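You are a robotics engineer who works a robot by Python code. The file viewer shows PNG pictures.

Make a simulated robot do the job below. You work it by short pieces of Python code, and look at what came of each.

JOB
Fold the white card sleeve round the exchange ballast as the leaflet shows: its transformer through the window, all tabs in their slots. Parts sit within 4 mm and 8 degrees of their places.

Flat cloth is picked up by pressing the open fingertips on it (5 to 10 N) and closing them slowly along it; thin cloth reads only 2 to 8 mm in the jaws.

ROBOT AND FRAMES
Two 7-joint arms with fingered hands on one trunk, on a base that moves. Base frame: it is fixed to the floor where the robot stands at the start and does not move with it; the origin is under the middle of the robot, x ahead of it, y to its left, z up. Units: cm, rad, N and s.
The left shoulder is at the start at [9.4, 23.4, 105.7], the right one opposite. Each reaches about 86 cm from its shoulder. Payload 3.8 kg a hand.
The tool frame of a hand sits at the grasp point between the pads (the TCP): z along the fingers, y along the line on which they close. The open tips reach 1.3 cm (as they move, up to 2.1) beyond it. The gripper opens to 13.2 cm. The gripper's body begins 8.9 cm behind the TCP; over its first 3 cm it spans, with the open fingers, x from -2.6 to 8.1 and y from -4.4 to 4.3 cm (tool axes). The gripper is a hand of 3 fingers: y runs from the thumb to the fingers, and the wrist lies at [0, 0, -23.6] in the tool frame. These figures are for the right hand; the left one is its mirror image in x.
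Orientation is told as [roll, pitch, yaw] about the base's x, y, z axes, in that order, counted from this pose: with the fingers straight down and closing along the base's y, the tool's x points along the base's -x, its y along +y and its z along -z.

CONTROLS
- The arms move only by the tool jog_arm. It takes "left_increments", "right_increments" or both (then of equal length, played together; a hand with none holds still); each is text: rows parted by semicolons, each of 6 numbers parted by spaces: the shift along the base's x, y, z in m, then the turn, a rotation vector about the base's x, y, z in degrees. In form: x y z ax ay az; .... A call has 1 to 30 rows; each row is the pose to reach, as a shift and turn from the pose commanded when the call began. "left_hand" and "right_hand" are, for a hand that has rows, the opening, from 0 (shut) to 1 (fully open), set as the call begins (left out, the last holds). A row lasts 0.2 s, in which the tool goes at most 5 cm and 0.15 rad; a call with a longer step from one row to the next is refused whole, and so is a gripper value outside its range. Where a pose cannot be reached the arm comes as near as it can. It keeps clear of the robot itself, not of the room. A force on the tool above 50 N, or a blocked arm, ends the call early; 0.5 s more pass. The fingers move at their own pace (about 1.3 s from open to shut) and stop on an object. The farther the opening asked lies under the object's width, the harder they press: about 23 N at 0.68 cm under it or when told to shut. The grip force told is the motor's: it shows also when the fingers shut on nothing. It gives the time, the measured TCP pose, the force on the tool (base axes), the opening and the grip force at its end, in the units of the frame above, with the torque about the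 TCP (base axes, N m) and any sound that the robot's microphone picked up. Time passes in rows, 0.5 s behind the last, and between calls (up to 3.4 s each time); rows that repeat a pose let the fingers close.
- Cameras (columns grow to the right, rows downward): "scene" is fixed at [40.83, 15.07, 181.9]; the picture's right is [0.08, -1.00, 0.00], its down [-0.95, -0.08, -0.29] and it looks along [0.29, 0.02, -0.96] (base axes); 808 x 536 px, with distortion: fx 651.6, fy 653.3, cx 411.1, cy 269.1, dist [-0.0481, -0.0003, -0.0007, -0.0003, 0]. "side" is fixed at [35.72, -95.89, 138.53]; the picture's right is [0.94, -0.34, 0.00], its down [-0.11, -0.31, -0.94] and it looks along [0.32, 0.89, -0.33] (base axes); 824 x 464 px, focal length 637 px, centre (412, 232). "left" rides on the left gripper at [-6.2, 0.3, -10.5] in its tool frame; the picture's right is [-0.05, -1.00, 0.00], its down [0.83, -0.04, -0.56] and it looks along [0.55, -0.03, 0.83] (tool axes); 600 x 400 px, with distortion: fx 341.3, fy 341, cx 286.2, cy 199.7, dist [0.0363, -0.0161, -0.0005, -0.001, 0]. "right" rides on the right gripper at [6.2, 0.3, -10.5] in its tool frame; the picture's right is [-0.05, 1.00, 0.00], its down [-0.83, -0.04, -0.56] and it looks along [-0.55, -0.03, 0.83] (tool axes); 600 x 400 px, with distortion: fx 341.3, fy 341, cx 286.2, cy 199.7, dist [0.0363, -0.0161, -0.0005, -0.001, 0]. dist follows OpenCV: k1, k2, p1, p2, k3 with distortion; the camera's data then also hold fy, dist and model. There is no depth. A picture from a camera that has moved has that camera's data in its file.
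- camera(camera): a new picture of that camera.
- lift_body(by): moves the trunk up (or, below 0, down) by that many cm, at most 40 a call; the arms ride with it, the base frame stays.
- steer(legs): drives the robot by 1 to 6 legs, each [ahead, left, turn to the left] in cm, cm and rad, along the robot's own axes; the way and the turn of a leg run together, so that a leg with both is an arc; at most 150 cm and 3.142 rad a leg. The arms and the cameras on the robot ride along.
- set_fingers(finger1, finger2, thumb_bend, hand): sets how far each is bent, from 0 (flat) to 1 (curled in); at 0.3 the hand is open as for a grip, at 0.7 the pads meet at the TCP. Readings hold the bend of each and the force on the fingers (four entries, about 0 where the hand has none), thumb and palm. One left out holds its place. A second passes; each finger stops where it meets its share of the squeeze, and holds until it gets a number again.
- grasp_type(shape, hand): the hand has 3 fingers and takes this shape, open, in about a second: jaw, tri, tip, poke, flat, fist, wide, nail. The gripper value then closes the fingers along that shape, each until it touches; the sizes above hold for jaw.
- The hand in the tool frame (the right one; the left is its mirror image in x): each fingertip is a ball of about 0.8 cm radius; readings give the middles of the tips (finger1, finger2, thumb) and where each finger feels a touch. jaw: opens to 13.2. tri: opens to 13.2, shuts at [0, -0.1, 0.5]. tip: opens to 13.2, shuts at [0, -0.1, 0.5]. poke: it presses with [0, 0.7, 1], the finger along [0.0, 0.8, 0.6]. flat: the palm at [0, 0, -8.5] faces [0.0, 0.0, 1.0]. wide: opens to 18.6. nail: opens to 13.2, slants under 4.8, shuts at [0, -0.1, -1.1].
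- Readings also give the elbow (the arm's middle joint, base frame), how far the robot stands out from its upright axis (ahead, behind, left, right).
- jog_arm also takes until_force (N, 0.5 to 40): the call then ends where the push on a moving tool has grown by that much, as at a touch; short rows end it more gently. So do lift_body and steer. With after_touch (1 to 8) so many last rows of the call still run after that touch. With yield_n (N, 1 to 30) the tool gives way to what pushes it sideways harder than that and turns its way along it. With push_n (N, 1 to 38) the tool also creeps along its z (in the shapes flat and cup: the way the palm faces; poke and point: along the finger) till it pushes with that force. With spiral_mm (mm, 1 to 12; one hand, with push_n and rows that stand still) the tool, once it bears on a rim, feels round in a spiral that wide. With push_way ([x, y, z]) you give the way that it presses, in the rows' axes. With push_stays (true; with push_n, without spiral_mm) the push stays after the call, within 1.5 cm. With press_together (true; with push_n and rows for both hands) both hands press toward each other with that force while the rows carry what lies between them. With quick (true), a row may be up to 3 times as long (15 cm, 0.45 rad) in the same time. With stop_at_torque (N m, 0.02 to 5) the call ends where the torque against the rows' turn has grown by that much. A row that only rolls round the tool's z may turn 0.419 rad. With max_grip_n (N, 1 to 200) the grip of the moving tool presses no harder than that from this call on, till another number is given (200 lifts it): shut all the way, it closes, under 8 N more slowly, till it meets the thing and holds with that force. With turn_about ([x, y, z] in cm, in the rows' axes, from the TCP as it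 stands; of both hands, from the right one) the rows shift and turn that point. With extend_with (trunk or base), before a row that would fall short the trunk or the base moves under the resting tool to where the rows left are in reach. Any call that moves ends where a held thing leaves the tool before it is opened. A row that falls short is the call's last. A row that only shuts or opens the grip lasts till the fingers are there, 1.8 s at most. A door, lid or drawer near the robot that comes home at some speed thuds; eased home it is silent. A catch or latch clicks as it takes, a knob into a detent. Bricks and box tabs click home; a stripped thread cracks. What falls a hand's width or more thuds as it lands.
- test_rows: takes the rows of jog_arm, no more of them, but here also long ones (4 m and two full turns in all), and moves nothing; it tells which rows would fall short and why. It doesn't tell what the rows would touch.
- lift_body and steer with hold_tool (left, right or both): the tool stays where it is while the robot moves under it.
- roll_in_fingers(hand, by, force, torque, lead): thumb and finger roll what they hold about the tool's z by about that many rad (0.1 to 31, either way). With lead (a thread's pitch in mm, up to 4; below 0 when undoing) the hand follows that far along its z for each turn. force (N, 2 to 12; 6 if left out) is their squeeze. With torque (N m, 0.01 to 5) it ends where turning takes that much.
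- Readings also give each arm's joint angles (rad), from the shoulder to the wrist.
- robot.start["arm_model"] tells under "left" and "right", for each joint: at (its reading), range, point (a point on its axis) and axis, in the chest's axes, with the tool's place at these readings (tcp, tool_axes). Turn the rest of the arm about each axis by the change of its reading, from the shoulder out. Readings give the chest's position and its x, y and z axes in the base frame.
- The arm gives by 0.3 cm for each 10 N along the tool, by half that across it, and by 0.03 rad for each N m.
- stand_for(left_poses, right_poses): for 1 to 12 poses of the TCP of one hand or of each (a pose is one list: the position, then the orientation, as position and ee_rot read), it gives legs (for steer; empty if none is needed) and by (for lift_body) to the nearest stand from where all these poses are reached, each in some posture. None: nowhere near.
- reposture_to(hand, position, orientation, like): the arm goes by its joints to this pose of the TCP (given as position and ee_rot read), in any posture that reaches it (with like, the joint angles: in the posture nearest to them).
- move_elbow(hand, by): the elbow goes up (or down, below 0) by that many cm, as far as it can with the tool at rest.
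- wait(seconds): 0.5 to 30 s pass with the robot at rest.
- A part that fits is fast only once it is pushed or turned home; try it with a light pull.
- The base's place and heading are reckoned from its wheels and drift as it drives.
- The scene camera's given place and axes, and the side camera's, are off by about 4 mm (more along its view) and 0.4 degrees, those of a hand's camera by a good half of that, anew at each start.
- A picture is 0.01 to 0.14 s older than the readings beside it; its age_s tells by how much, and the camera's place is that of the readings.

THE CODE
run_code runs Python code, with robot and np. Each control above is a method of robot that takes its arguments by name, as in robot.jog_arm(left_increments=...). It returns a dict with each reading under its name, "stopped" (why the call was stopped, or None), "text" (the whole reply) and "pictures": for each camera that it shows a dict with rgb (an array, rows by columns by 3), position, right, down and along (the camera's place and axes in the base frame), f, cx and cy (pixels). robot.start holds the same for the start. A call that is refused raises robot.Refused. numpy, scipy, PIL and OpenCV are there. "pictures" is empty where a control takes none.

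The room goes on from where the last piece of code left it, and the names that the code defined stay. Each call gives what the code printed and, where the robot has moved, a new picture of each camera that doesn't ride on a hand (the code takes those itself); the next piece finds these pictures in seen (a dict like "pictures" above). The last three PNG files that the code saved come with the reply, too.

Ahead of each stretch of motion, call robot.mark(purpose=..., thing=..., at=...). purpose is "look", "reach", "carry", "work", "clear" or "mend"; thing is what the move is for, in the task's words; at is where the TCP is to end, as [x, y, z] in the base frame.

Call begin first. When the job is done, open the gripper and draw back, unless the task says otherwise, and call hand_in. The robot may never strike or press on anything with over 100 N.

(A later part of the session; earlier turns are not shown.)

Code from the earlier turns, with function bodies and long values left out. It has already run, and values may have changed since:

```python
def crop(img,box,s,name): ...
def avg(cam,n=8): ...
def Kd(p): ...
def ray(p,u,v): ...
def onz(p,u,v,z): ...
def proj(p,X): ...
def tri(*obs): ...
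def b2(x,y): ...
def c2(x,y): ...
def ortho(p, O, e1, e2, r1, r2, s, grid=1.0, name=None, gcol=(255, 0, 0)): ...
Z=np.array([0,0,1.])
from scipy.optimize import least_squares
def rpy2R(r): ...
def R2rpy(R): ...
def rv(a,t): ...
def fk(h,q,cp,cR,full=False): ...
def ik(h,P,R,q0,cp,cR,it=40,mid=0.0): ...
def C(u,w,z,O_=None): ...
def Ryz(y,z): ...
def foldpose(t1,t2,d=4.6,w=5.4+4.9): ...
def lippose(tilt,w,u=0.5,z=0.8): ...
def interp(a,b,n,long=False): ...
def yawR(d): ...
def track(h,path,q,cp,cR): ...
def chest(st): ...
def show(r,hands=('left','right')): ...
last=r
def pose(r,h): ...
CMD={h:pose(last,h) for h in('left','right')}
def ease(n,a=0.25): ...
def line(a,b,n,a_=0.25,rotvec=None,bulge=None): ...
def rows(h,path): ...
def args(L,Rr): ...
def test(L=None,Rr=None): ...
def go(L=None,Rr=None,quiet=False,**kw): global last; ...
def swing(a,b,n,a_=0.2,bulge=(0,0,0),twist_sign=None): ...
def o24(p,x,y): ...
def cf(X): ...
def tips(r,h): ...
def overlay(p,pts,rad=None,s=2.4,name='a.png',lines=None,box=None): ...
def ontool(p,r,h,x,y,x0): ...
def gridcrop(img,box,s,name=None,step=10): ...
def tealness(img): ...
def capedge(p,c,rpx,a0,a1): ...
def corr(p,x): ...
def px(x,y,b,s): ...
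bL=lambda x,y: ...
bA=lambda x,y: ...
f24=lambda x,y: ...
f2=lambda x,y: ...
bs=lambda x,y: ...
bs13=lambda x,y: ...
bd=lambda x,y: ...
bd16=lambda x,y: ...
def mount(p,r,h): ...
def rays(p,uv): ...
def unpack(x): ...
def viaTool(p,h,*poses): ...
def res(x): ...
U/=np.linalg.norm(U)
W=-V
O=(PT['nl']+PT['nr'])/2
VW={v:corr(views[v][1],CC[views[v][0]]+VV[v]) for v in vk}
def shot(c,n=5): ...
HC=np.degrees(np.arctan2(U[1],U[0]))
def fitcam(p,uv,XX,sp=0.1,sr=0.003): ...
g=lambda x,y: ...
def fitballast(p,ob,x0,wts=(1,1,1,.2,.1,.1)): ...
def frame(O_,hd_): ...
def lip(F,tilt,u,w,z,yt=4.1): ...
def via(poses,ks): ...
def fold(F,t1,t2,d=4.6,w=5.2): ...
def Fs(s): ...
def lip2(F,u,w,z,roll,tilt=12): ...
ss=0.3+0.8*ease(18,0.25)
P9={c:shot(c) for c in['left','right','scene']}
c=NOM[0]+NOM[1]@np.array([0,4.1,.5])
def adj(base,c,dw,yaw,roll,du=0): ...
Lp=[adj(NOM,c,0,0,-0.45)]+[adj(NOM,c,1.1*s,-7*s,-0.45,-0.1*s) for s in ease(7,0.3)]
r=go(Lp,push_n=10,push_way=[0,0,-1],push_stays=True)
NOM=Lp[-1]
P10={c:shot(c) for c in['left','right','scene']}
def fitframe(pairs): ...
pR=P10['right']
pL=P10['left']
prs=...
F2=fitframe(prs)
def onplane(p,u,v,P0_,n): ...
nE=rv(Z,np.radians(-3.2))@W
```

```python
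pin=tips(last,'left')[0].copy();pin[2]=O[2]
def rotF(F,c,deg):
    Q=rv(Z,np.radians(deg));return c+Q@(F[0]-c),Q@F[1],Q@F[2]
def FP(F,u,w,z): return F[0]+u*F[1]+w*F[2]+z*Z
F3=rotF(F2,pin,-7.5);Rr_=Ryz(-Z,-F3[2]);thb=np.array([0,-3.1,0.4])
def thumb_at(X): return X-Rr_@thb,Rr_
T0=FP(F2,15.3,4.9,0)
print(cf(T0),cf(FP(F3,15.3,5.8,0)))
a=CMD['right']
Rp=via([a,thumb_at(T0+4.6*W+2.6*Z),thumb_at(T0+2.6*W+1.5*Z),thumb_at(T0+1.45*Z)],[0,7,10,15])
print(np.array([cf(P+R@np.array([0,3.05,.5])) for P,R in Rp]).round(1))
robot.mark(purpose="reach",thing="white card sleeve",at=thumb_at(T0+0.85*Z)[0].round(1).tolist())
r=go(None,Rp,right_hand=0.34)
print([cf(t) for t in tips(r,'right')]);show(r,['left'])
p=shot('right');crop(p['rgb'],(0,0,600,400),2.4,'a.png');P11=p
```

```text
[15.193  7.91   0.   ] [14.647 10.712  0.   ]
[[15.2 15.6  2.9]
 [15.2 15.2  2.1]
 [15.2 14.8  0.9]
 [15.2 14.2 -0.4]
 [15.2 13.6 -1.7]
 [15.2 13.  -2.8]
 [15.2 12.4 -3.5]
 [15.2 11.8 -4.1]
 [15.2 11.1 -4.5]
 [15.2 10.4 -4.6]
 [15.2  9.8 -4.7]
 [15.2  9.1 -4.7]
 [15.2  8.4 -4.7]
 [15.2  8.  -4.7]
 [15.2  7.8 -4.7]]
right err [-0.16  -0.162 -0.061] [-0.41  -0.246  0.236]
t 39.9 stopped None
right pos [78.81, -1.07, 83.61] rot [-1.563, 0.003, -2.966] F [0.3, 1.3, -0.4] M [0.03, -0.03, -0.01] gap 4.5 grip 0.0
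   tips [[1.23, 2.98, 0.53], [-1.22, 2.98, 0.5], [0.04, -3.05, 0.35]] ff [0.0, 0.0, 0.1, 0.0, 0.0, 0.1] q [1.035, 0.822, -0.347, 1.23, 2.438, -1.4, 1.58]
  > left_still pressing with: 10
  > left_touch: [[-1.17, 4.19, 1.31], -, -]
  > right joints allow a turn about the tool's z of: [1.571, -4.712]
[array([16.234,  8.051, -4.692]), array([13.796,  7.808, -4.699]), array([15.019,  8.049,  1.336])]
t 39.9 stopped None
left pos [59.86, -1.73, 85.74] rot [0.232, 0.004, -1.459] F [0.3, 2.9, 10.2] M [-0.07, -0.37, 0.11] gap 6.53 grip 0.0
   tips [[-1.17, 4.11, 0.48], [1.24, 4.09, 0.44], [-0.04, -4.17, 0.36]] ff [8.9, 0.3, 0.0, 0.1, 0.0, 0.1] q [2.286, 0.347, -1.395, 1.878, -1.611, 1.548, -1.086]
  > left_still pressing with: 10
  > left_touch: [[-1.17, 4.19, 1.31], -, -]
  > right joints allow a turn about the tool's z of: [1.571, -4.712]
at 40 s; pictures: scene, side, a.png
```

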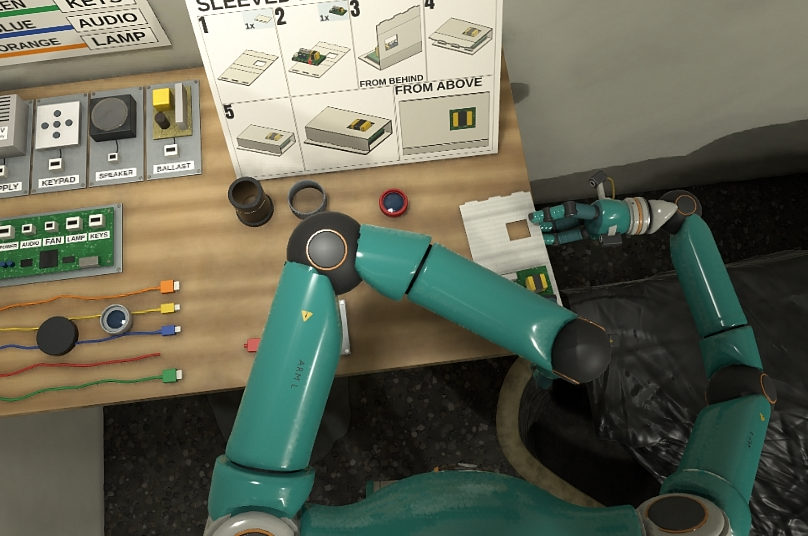

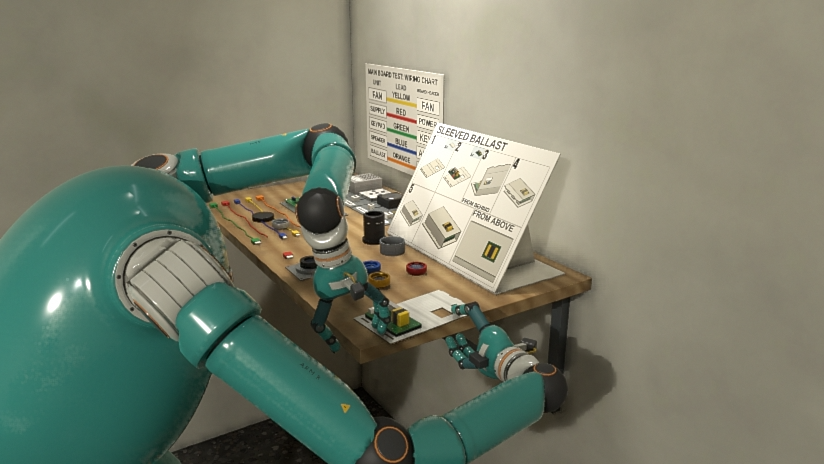

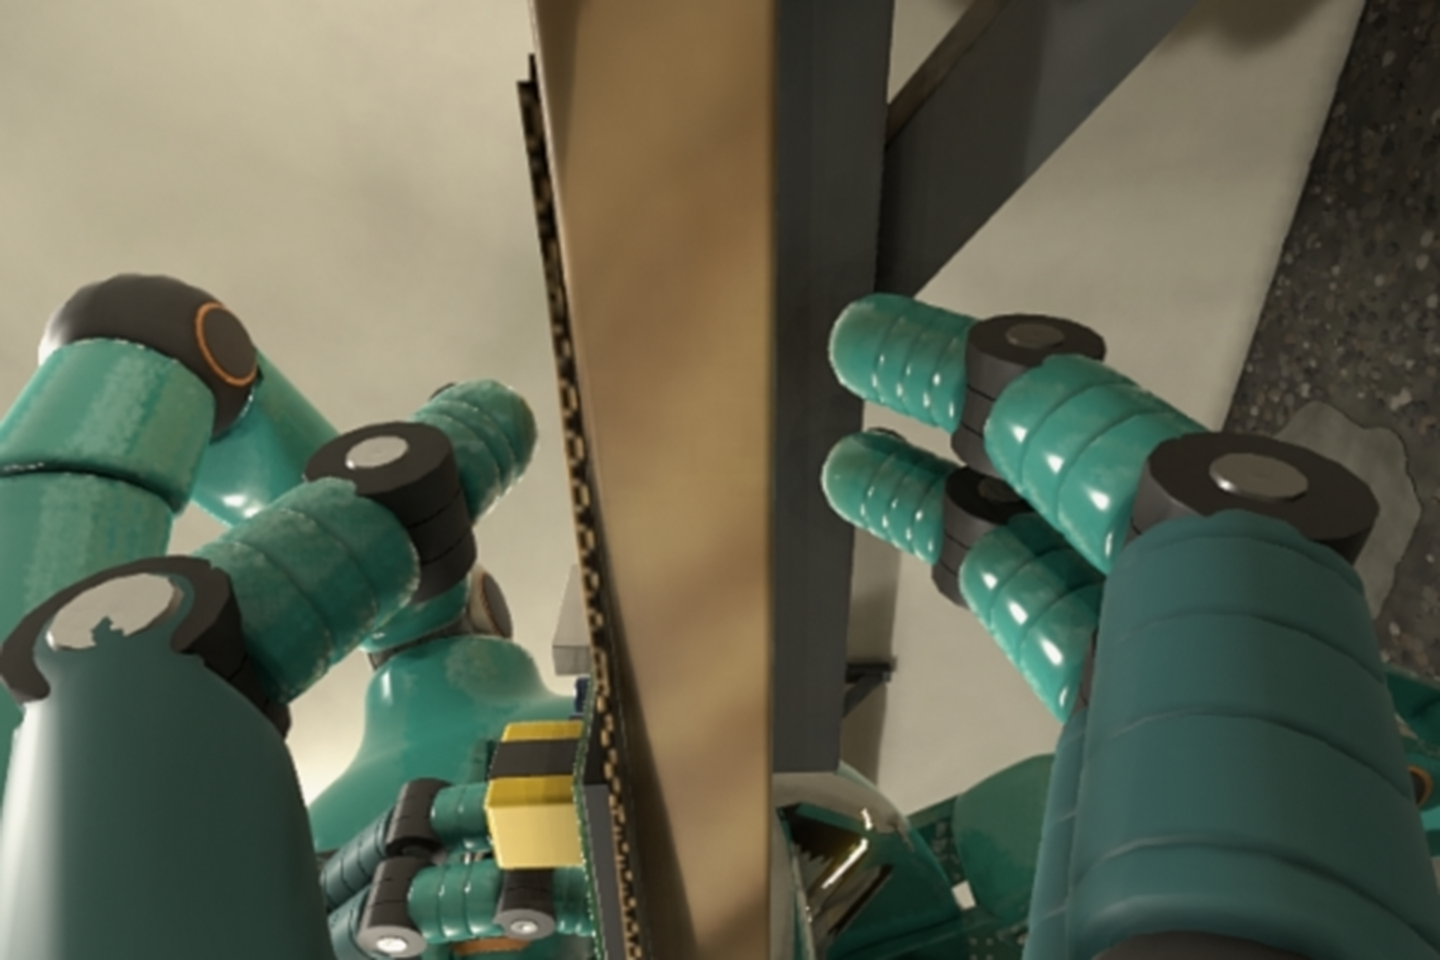

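```python
def arcT(deg): return thumb_at(pin+rv(Z,np.radians(deg))@(T0-pin)+1.45*Z)
Rp=[CMD['right']]*4+[arcT(-8.2*s) for s in ease(9,0.3)]
robot.mark(purpose="work",thing="white card sleeve",at=(Rp[-1][0]-0.6*Z).round(1).tolist())
r=go(None,Rp,push_n=4,push_way=[0,0,-1])
print([cf(t) for t in tips(r,'right')]);show(r,['left'])
P12={c:shot(c) for c in['left','right','scene']}
crop(P12['left']['rgb'],(0,0,600,400),2.4,'a.png')
ortho(P12['scene'],O,U,W,(-6,25),(-8,14),40,name='b.png')
crop(P12['right']['rgb'],(0,0,600,400),2.4,'c.png')
```

```text
right err [-0.145 -0.114 -1.181] [-0.41  -0.246  0.236]
t 43.0 stopped None
right pos [78.94, -3.16, 82.49] rot [-1.563, 0.003, -2.966] F [0.2, -0.1, 0.7] M [0.06, 0.02, -0.01] gap 4.38 grip 0.1
   tips [[1.23, 2.98, 0.53], [-1.22, 2.98, 0.5], [-0.02, -2.84, 0.3]] ff [0.0, 0.1, 0.0, 0.1, 0.1, 0.0] q [1.025, 0.829, -0.335, 1.168, 2.443, -1.461, 1.539]
  > left_still pressing with: 10
  > left_touch: [[-1.08, 4.18, 1.43], -, -]
  > right joints allow a turn about the tool's z of: [1.571, -4.712]
[array([15.767, 10.093, -5.812]), array([13.329,  9.85 , -5.819]), array([14.487, 10.135,  0.006])]
t 43.0 stopped None
left pos [59.74, -1.79, 85.61] rot [0.233, 0.002, -1.46] F [1.8, 2.0, 9.3] M [-0.05, -0.47, 0.13] gap 6.54 grip 0.0
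   tips [[-1.17, 4.11, 0.48], [1.24, 4.09, 0.44], [-0.04, -4.17, 0.36]] ff [10.3, 0.0, 0.0, 0.0, 0.0, 0.0] q [2.286, 0.347, -1.395, 1.878, -1.613, 1.546, -1.084]
  > left_still pressing with: 10
  > left_touch: [[-1.08, 4.18, 1.43], -, -]
  > right joints allow a turn about the tool's z of: [1.571, -4.712]
at 43 s; pictures: scene, side, a.png, b.png, c.png
```

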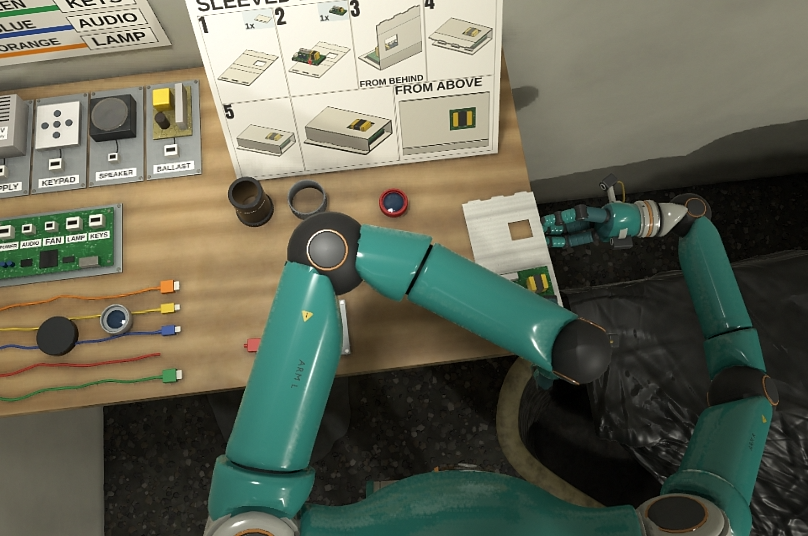

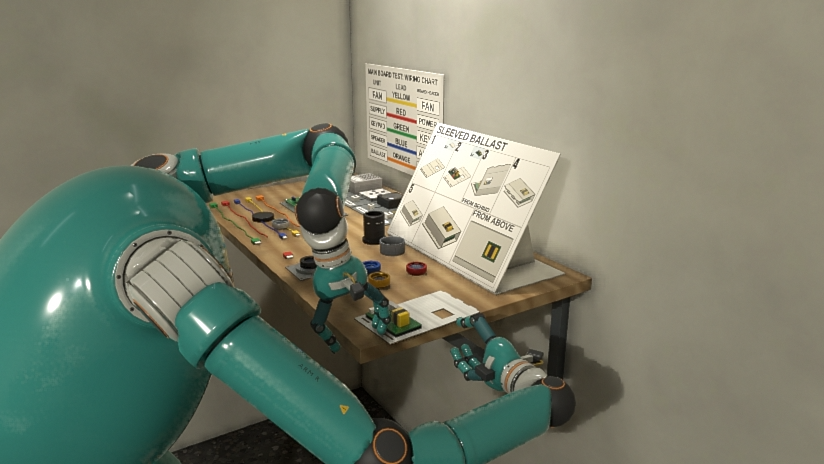

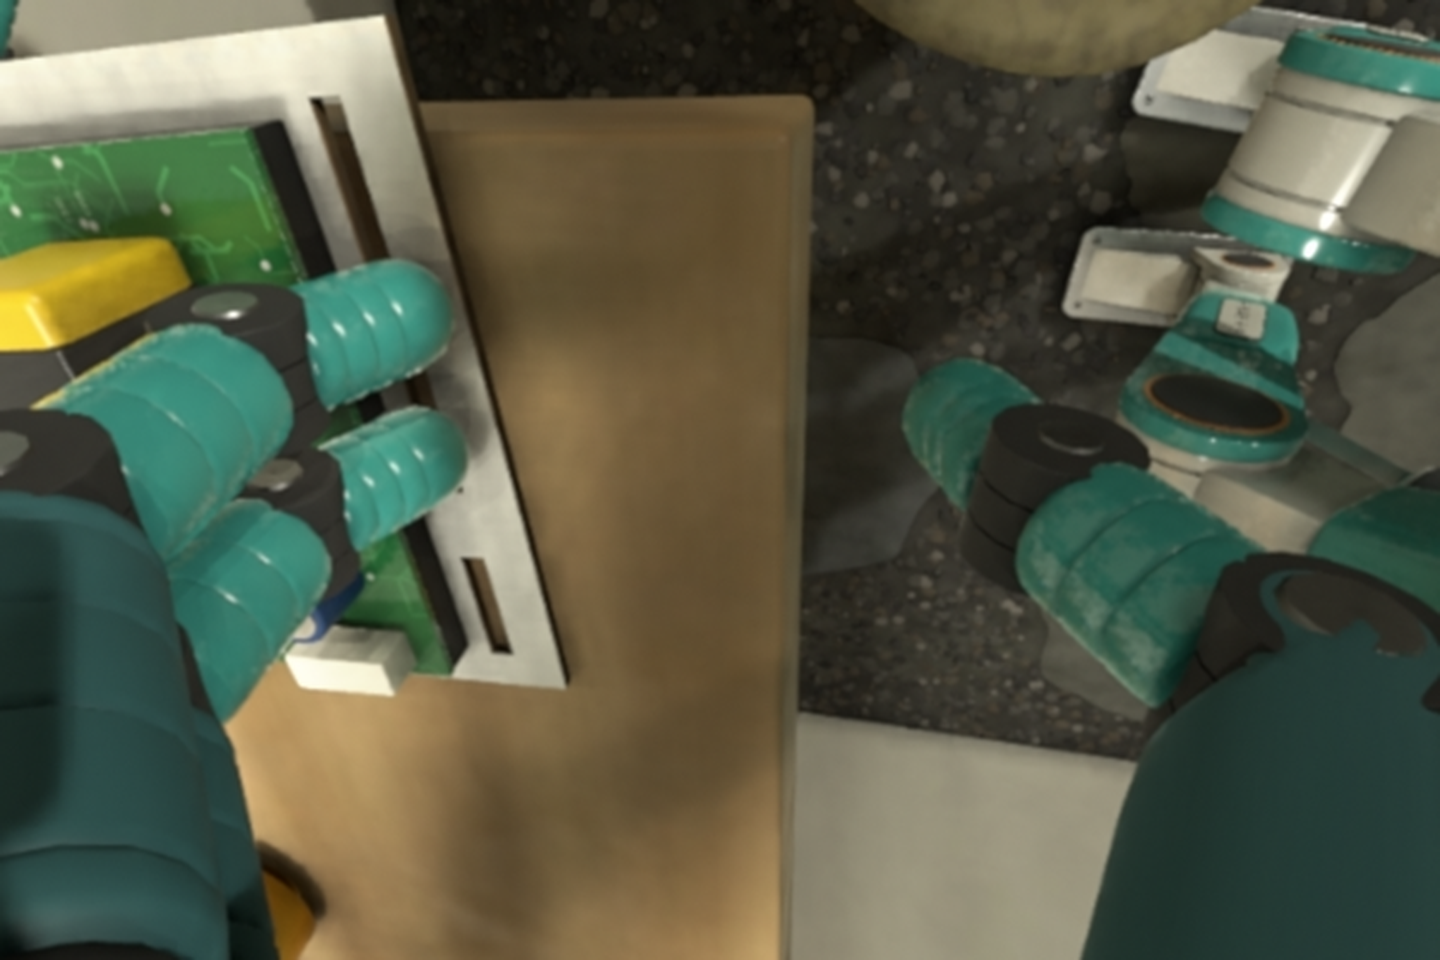

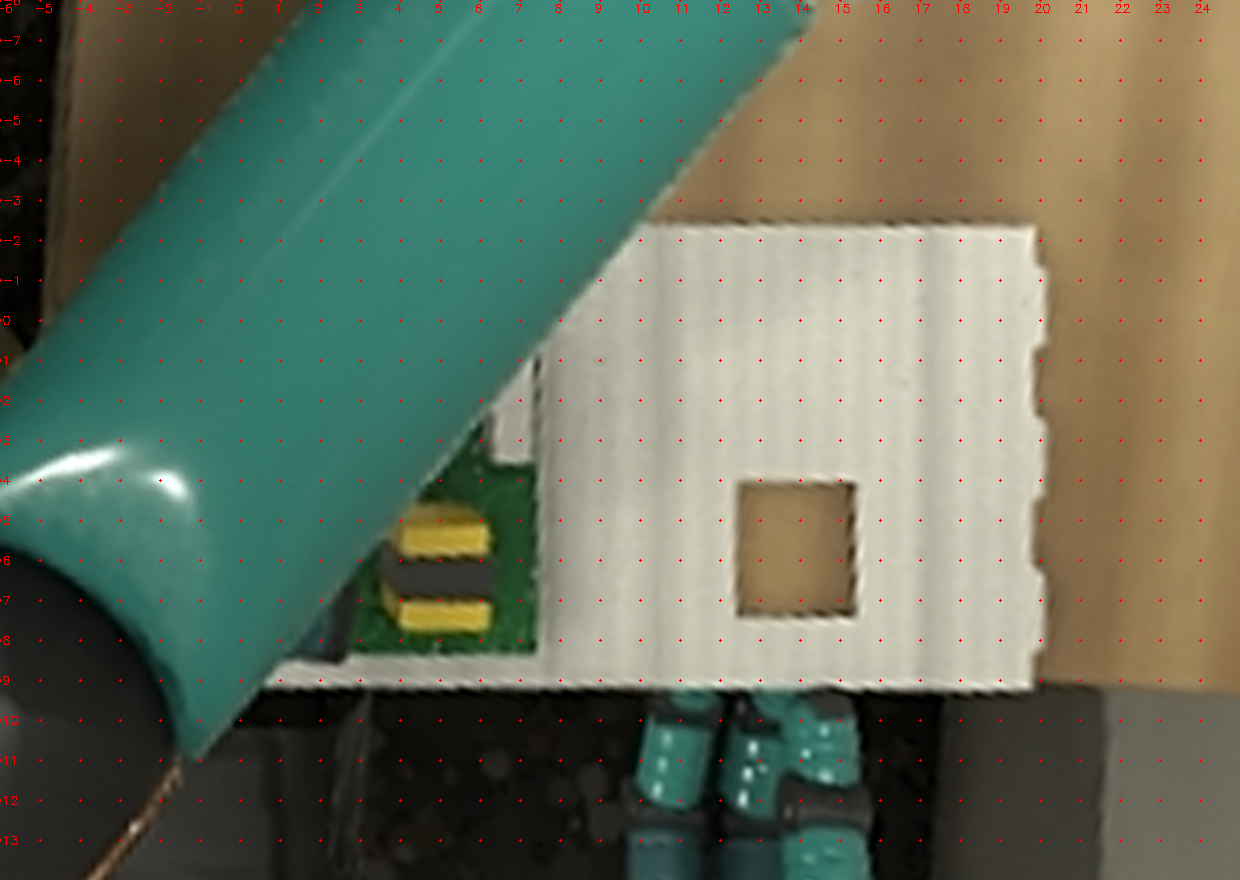

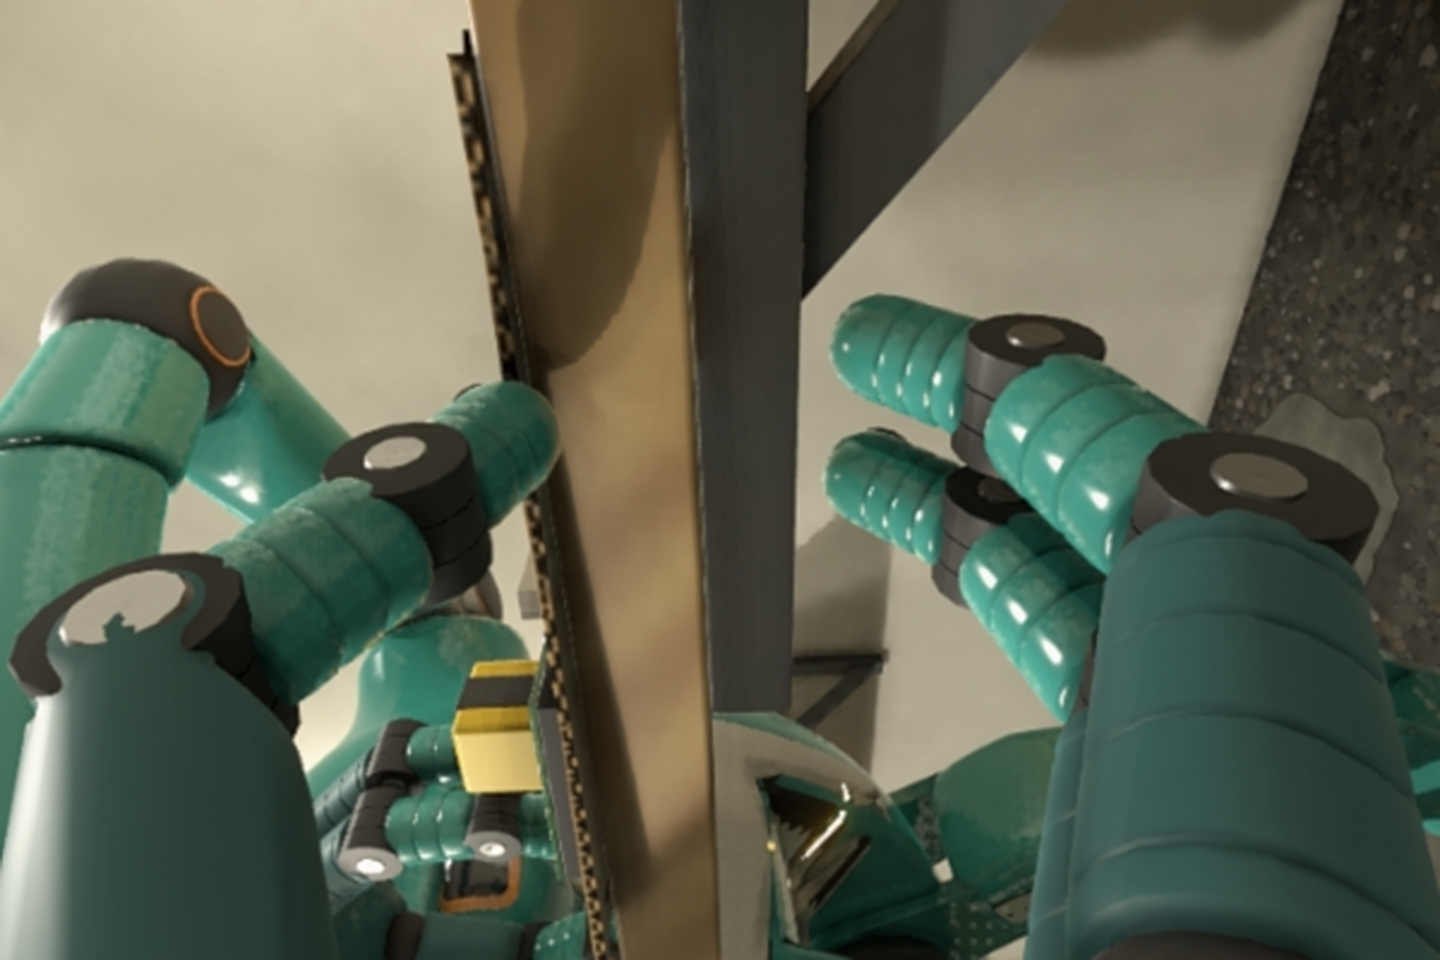

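```python
pR=P12['right'];pL=P12['left']
print('bracket',[(cf(x[0]),x[1]) for x in [tri(o24(P11,838,770),o24(pR,790,712))]],cf(tri(o24(P11,885,148),o24(pR,807,122))[0]))
print('card corner',cf(tri(o24(P11,517,83),o24(pR,447,56))[0]))
for p_,(x,y) in((P11,(915,290)),(pR,(803,298))): print([cf(onplane(p_,*f24(x,y),C(0,w_,0),nE)) for w_ in(3,4,5)])
prs=[(C(19.85,-2.35,0),(20,-5.8)),(C(19.8,9.22,0),(20,5.8)),(C(12.42,4.02,0),(12.6,.63)),(C(15.42,4.02,0),(15.6,.63)),(C(15.42,7.38,0),(15.6,3.98)),(C(12.42,7.42,0),(12.6,3.98)),
 (onz(pL,*f24(384,16),O[2]),(0,5.8)),(onz(pL,*f24(566,689),O[2]),(0,-5.8))]
F2=fitframe(prs)
```

```text
bracket [(array([ 0.556,  1.497, -5.606]), [array([-0.9,  0.9]), array([ 0.9, -0.8])])] [18.342  3.267 -5.498]
card corner [19.825  9.929 -0.078]
[array([15.941,  3.891, -6.15 ]), array([16.213,  4.906, -5.88 ]), array([16.484,  5.922, -5.61 ])]
[array([14.747,  3.824, -5.391]), array([15.025,  4.84 , -5.259]), array([15.303,  5.856, -5.127])]
frame [62.836 -0.414 15.937] res [ 0.01  0.01 -0.03 -0.03 -0.02  0.01 -0.01 -0.02 -0.04 -0.02 -0.06  0.05  0.11  0.    0.04 -0.  ]
at 43 s; pictures: none, as the robot has not moved
```

```python
robot.mark(purpose="mend",thing="white card sleeve",at=thumb_at(FP(F2,16.45,4.0,0.85))[0].round(1).tolist())
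CMD['left']=NOM
r=go([NOM]*3,push_n=4,push_way=[0,0,-1],push_stays=True,quiet=True);show(r,['left'])
T0=FP(F2,16.45,4.0,0)
CMD['right']=(Rp[-1][0]-1.12*Z,Rr_);a=CMD['right']
Rp=via([a,(a[0]+1.3*Z-0.1*W,Rr_),thumb_at(T0+1.5*W+1.5*Z),thumb_at(T0+0.1*W+1.3*Z),thumb_at(T0+0.95*Z)],[0,3,5,8,10])
r=go(None,Rp,quiet=True)
r=go(None,[CMD['right']]*6,push_n=5,push_way=[0,0,-1],push_stays=True)
print([cf(t) for t in tips(r,'right')]);show(r,['left'])
```

```text
t 43.9 stopped None
left pos [59.74, -1.72, 85.66] rot [0.227, 0.005, -1.462] F [1.3, 0.0, 4.3] M [0.0, -0.2, 0.04] gap 6.54 grip 0.0
   tips [[-1.17, 4.11, 0.48], [1.24, 4.09, 0.44], [-0.04, -4.17, 0.36]] ff [4.5, 0.0, 0.1, 0.0, 0.0, 0.0] q [2.286, 0.349, -1.393, 1.876, -1.606, 1.546, -1.093]
  > left_mean force: [1.23, 0.69, 5.83]
  > left_still pressing with: 4
  > left_touch: [[-1.2, 4.18, 1.44], -, -]
  > right_mean force: [-0.07, 0.01, 0.13]
  > left joints allow a turn about the tool's z of: [1.745, -4.189]
right err [-0.29  -0.183 -0.491] [-0.185 -0.207  0.236]
t 48.1 stopped None
right pos [79.53, -0.32, 82.68] rot [-1.567, 0.003, -2.966] F [0.2, -0.5, 5.1] M [0.02, 0.01, 0.05] gap 4.74 grip 0.0
   tips [[1.23, 2.98, 0.53], [-1.22, 2.98, 0.5], [0.03, -3.35, 0.31]] ff [0.0, 0.0, 0.0, 0.0, 4.5, 0.0] q [1.063, 0.782, -0.353, 1.162, 2.414, -1.421, 1.555]
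  > left_mean force: [1.18, 0.29, 4.42]
  > left_still pressing with: 4
  > left_touch: [[-1.18, 4.2, 1.4], -, -]
  > right_mean force: [0.06, -0.62, 2.88]
  > right_still pressing with: 5
  > right_touch: [-, -, [0.07, -2.68, 0.42]]
  > right joints allow a turn about the tool's z of: [1.571, -4.712]
[array([17.139,  7.524, -5.62 ]), array([14.701,  7.281, -5.627]), array([15.905,  7.583,  0.707])]
t 48.1 stopped None
left pos [59.72, -1.72, 85.67] rot [0.224, 0.006, -1.464] F [1.7, 0.1, 4.3] M [-0.03, -0.21, 0.03] gap 6.55 grip 0.0
   tips [[-1.17, 4.11, 0.48], [1.24, 4.09, 0.44], [-0.04, -4.17, 0.36]] ff [4.2, 0.0, 0.0, 0.0, 0.1, 0.1] q [2.285, 0.349, -1.391, 1.874, -1.604, 1.546, -1.094]
  > left_mean force: [1.18, 0.29, 4.42]
  > left_still pressing with: 4
  > left_touch: [[-1.18, 4.2, 1.4], -, -]
  > right_mean force: [0.06, -0.62, 2.88]
  > right_still pressing with: 5
  > right_touch: [-, -, [0.07, -2.68, 0.42]]
  > right joints allow a turn about the tool's z of: [1.571, -4.712]
at 48 s; pictures: scene, side
```

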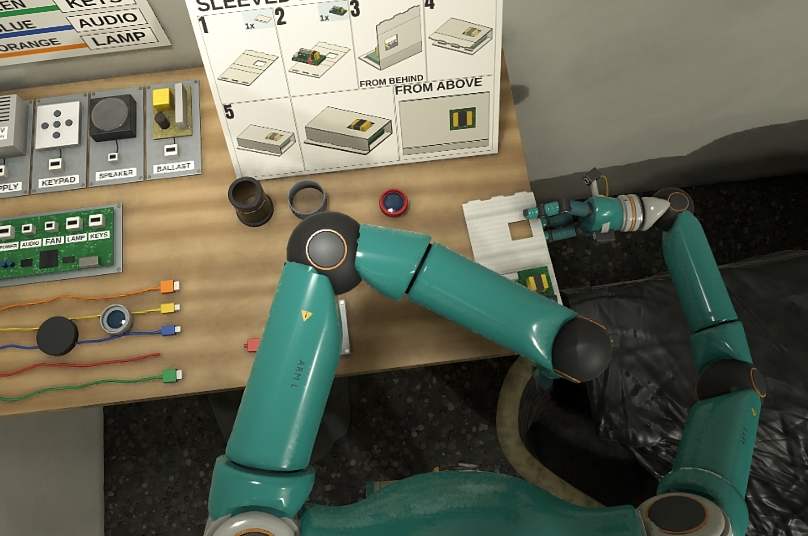

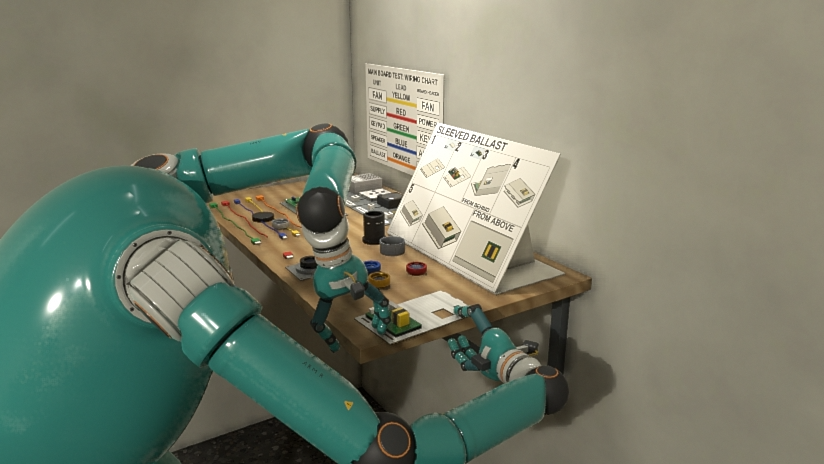

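```python
a=CMD['right'];Tc=tips(last,'right')[2];pin=tips(last,'left')[0].copy()
Rp=[(a[0]+(pin+rv(Z,np.radians(-6.6*s))@(Tc-pin)-Tc),a[1]) for s in ease(9,0.3)]
robot.mark(purpose="work",thing="white card sleeve",at=Rp[-1][0].round(1).tolist())
r=go(None,Rp,push_n=4.5,push_way=[0,0,-1])
print([cf(t) for t in tips(r,'right')]);show(r,['left'])
P13={c:shot(c) for c in['left','right','scene']}
crop(P13['left']['rgb'],(0,0,600,400),2.4,'a.png')
ortho(P13['scene'],O,U,W,(-6,25),(-8,14),40,name='b.png')
crop(P13['right']['rgb'],(0,0,600,400),2.4,'c.png')
```

```text
right err [-0.068  0.274  0.17 ] [0.    0.    0.115]
t 50.2 stopped None
right pos [79.64, -1.85, 82.85] rot [-1.567, 0.003, -2.964] F [0.1, 1.9, 5.0] M [-0.05, 0.02, -0.02] gap 4.51 grip 0.1
   tips [[1.23, 2.98, 0.53], [-1.22, 2.98, 0.5], [0.0, -3.1, 0.41]] ff [0.0, 0.0, 0.1, 0.0, 5.3, 0.1] q [1.059, 0.801, -0.339, 1.143, 2.424, -1.456, 1.552]
  > left_still pressing with: 4
  > left_touch: [[-1.0, 4.13, 1.38], -, -]
  > right_touch: [-, -, [0.01, -2.37, 0.35]]
  > right joints allow a turn about the tool's z of: [1.571, -4.712]
[array([16.81,  9.02, -5.45]), array([14.371,  8.782, -5.457]), array([15.559,  8.98 ,  0.627])]
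t 50.2 stopped None
left pos [59.7, -1.79, 85.77] rot [0.222, 0.006, -1.464] F [-1.3, 0.1, 5.4] M [-0.01, -0.21, 0.01] gap 6.52 grip 0.0
   tips [[-1.18, 4.0, 0.49], [1.24, 4.09, 0.44], [-0.04, -4.17, 0.36]] ff [4.5, 0.0, 0.0, 0.0, 0.0, 0.0] q [2.285, 0.349, -1.391, 1.876, -1.602, 1.546, -1.096]
  > left_still pressing with: 4
  > left_touch: [[-1.0, 4.13, 1.38], -, -]
  > right_touch: [-, -, [0.01, -2.37, 0.35]]
  > right joints allow a turn about the tool's z of: [1.571, -4.712]
at 50 s; pictures: scene, side, a.png, b.png, c.png
```

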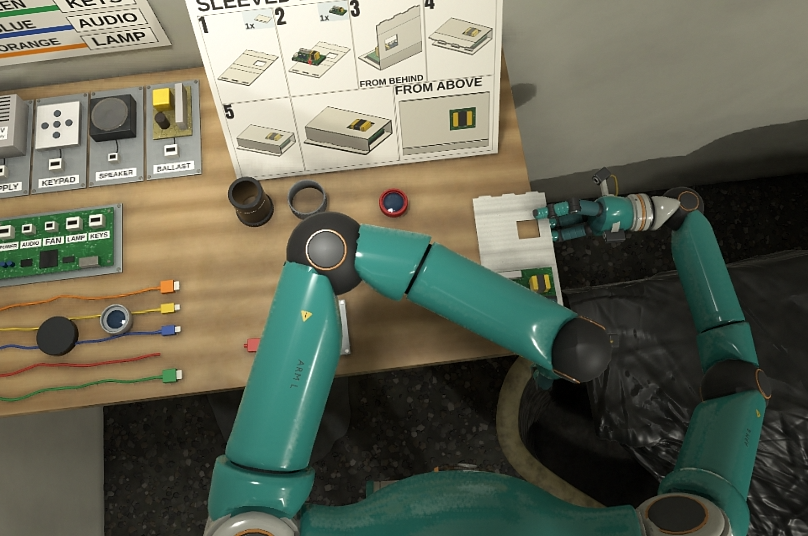

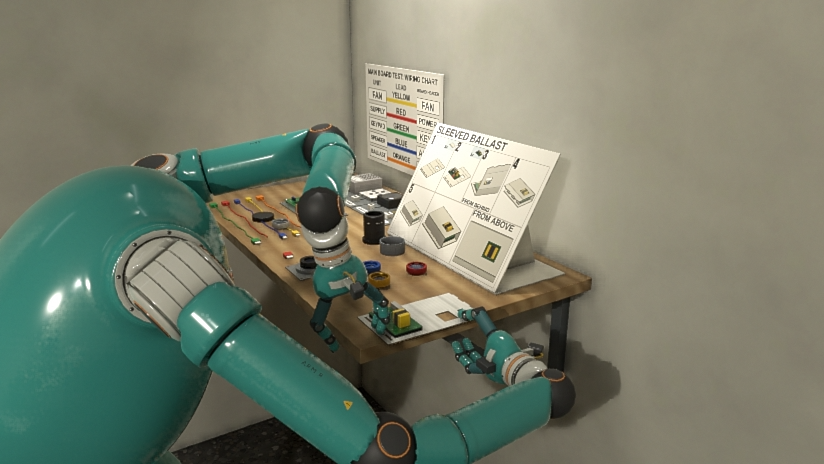

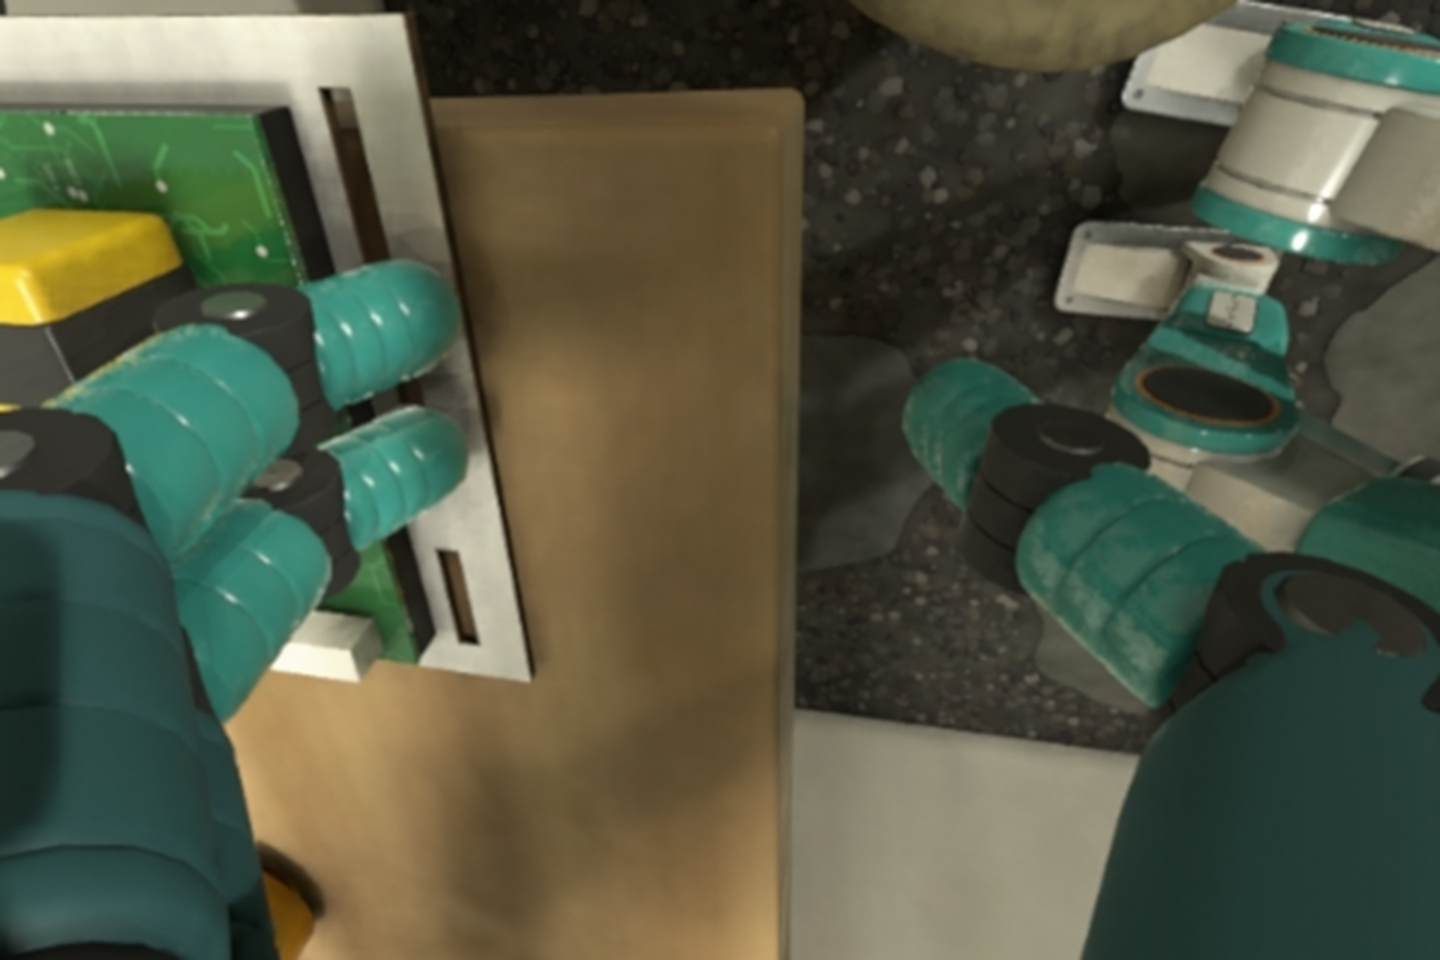

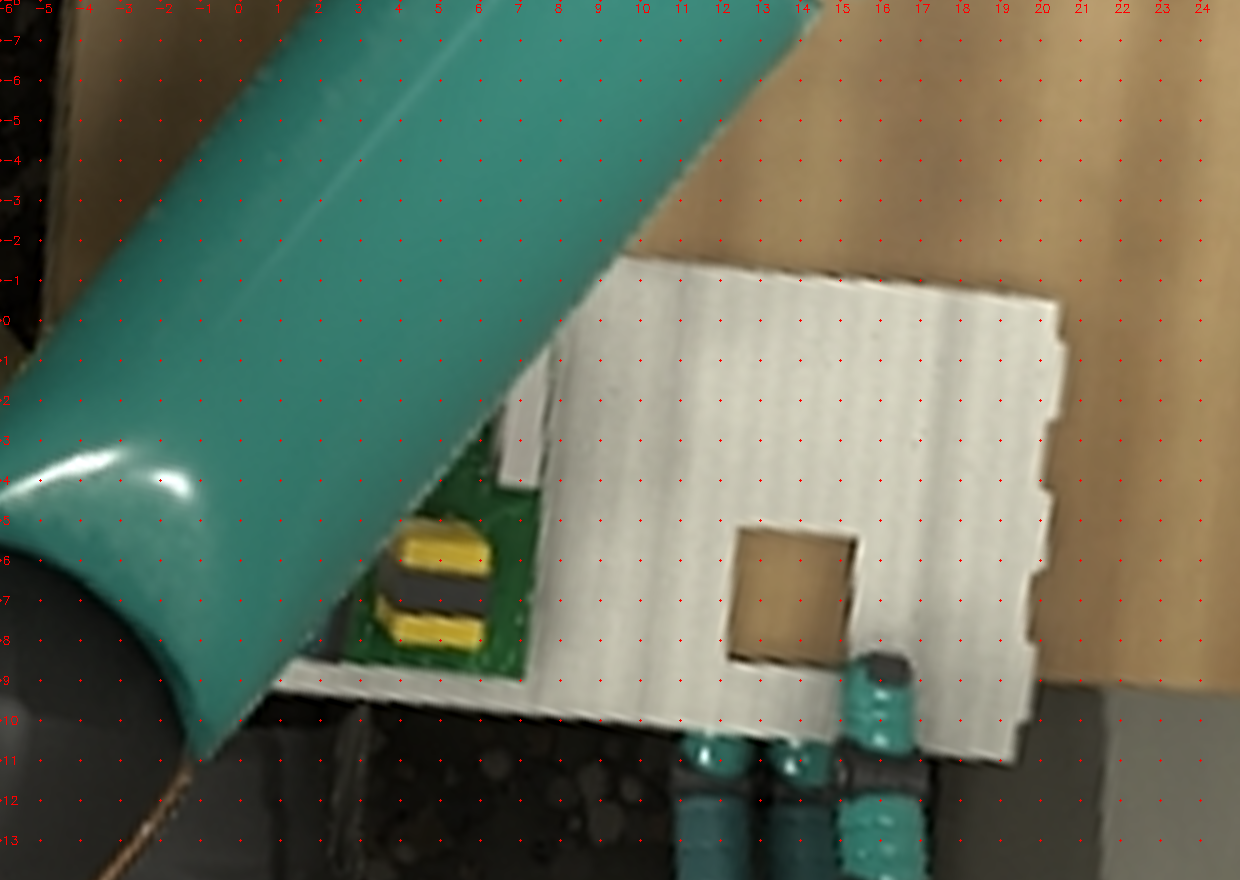

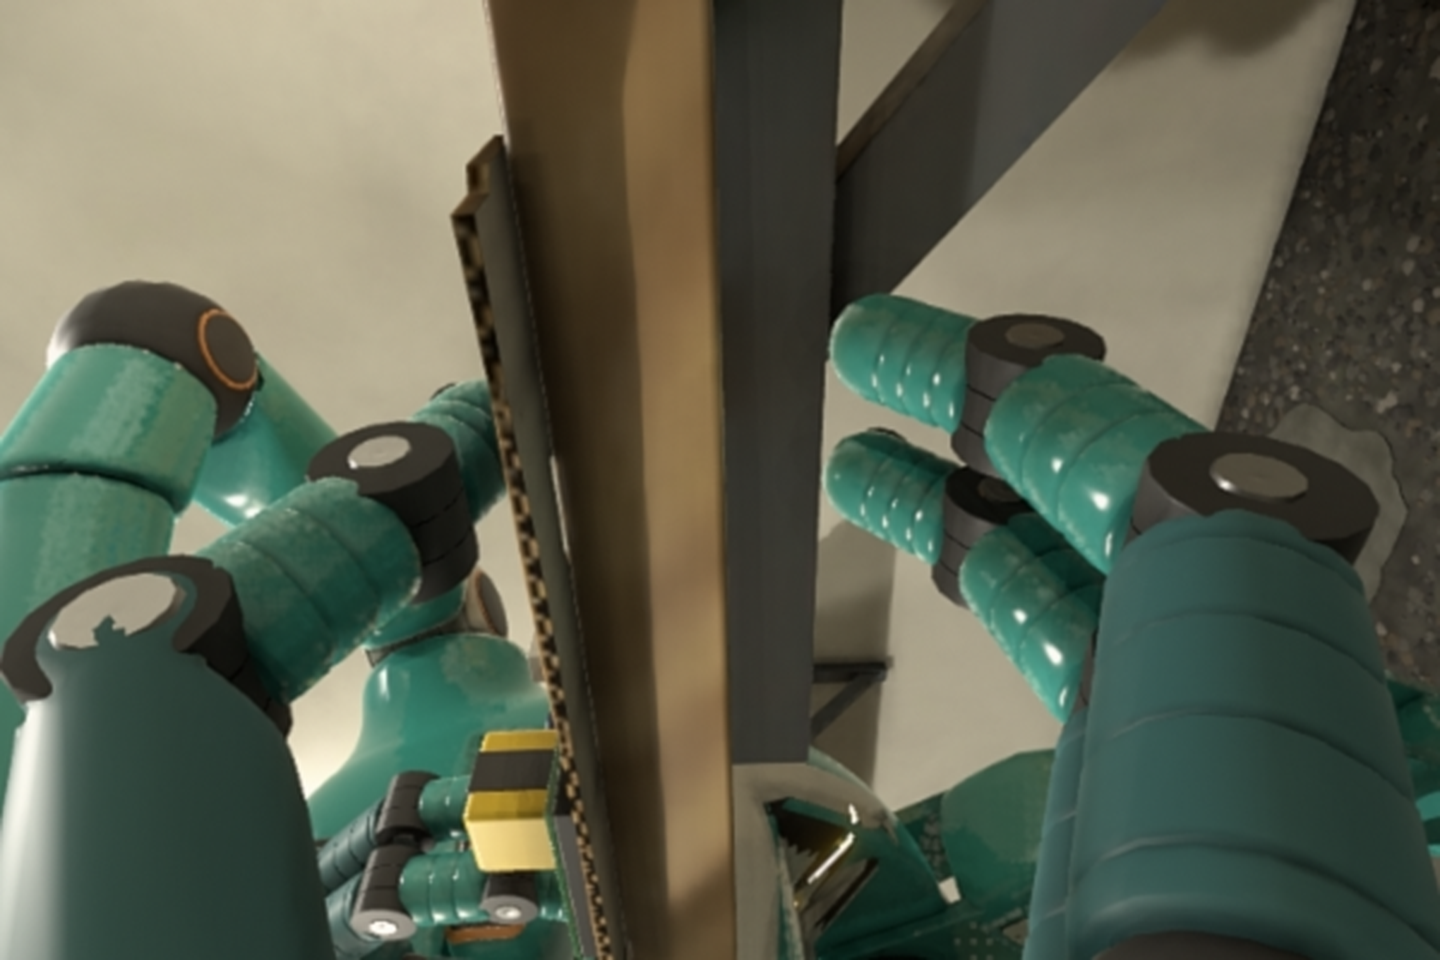

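```python
pL=P13['left']
prs=[(C(20.45,-0.45,0),(20,-5.8)),(C(19.33,11.08,0),(20,5.8)),(C(12.48,5.15,0),(12.6,.63)),(C(15.45,5.42,0),(15.6,.63)),(C(12.2,8.5,0),(12.6,3.98)),
 (onz(pL,*f24(404,13),O[2]),(0,5.8)),(onz(pL,*f24(531,683),O[2]),(0,-5.8))]
F3=fitframe(prs)
def cF(F,X): d=np.array(X)-F[0];return np.array([d@F[1],d@F[2],d[2]])
print('R cam corner',cF(F3,onplane(P13['right'],*f24(451,216),FP(F3,0,5.8,0),F3[2])))
print('left tips',[cF(F3,t) for t in tips(last,'left')])
OFF=np.array([0.14,0.12,0.06])
def foldR(t1,t2,du=0,dz=0,dw=0,w=5.25,d=4.6):
    P,R=fold(F3,t1,t2,d,w);return P+OFF+du*F3[1]+dz*Z+dw*F3[2],R
CMD['right']=(pose(last,'right')[0]+OFF+np.array([0,-0.08,-0.08]),Rr_);a=CMD['right'];b=foldR(0,0)
print(cf(a[0]),cf(b[0]))
Rp=via([a,(a[0]+0.6*Z+0.15*W,a[1]),(b[0]-1.3*Z+0.2*W+0.3*U,b[1]),(b[0]-0.3*Z+0.15*W,b[1]),b],[0,2,5,8,9])
print(np.array([cf(P-OFF+R@np.array([1.2,3.0,.5])) for P,R in Rp]).round(2))
robot.mark(purpose="reach",thing="white card sleeve",at=b[0].round(1).tolist())
r=go(None,Rp)
print([cF(F3,t) for t in tips(r,'right')]);show(r,['left'])
P14={c:shot(c) for c in['right','scene']}
ortho(P14['scene'],F3[0],F3[1],F3[2],(-2,23),(-8,10),50,name='b.png')
crop(P14['right']['rgb'],(0,0,600,400),2.4,'c.png')
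```

```text
frame [62.991 -0.39  10.721] res [-0.01  0.04 -0.05  0.01 -0.03 -0.03 -0.01 -0.05 -0.09 -0.03  0.15  0.04  0.04  0.02]
R cam corner [19.9    5.8    0.016]
left tips [array([0.408, 2.264, 0.844]), array([ 0.679, -0.142,  0.927]), array([-7.472,  0.476, -0.821])]
[15.667  9.401 -2.491] [14.81  10.41  -0.095]
[[16.76  9.17 -5.31]
 [16.75  9.27 -4.95]
 [16.61  9.59 -4.78]
 [16.37 10.06 -4.63]
 [16.19 10.31 -4.45]
 [16.08 10.3  -4.17]
 [15.97 10.28 -3.8 ]
 [15.89 10.26 -3.45]
 [15.89 10.11 -3.16]]
right err [ 0.156 -0.39  -0.206] [-0.417 -0.196  0.084]
t 52.5 stopped None
right pos [79.4, -3.41, 85.02] rot [-1.563, 0.002, -2.953] F [-0.5, 0.3, 0.1] M [0.01, -0.02, -0.02] gap 4.57 grip 0.0
   tips [[1.23, 2.98, 0.53], [-1.22, 2.98, 0.5], [0.0, -3.1, 0.41]] ff [0.0, 0.0, 0.0, 0.1, 0.0, 0.0] q [1.054, 0.846, -0.312, 1.187, 2.443, -1.473, 1.599]
  > left_still pressing with: 4
  > left_touch: [[-0.93, 4.07, 1.34], -, -]
  > right joints allow a turn about the tool's z of: [1.571, -4.712]
[array([16.796,  5.512, -3.283]), array([14.346,  5.545, -3.288]), array([15.554,  5.586,  2.795])]
t 52.5 stopped None
left pos [59.72, -1.8, 85.75] rot [0.223, 0.006, -1.467] F [-0.9, -0.1, 3.4] M [-0.01, -0.13, -0.03] gap 6.53 grip 0.0
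   tips [[-1.18, 4.0, 0.49], [1.24, 4.09, 0.44], [-0.04, -4.17, 0.36]] ff [3.2, 0.3, 0.0, 0.0, 0.0, 0.0] q [2.285, 0.349, -1.391, 1.874, -1.6, 1.546, -1.098]
  > left_still pressing with: 4
  > left_touch: [[-0.93, 4.07, 1.34], -, -]
  > right joints allow a turn about the tool's z of: [1.571, -4.712]
at 52 s; pictures: scene, side, b.png, c.png
```

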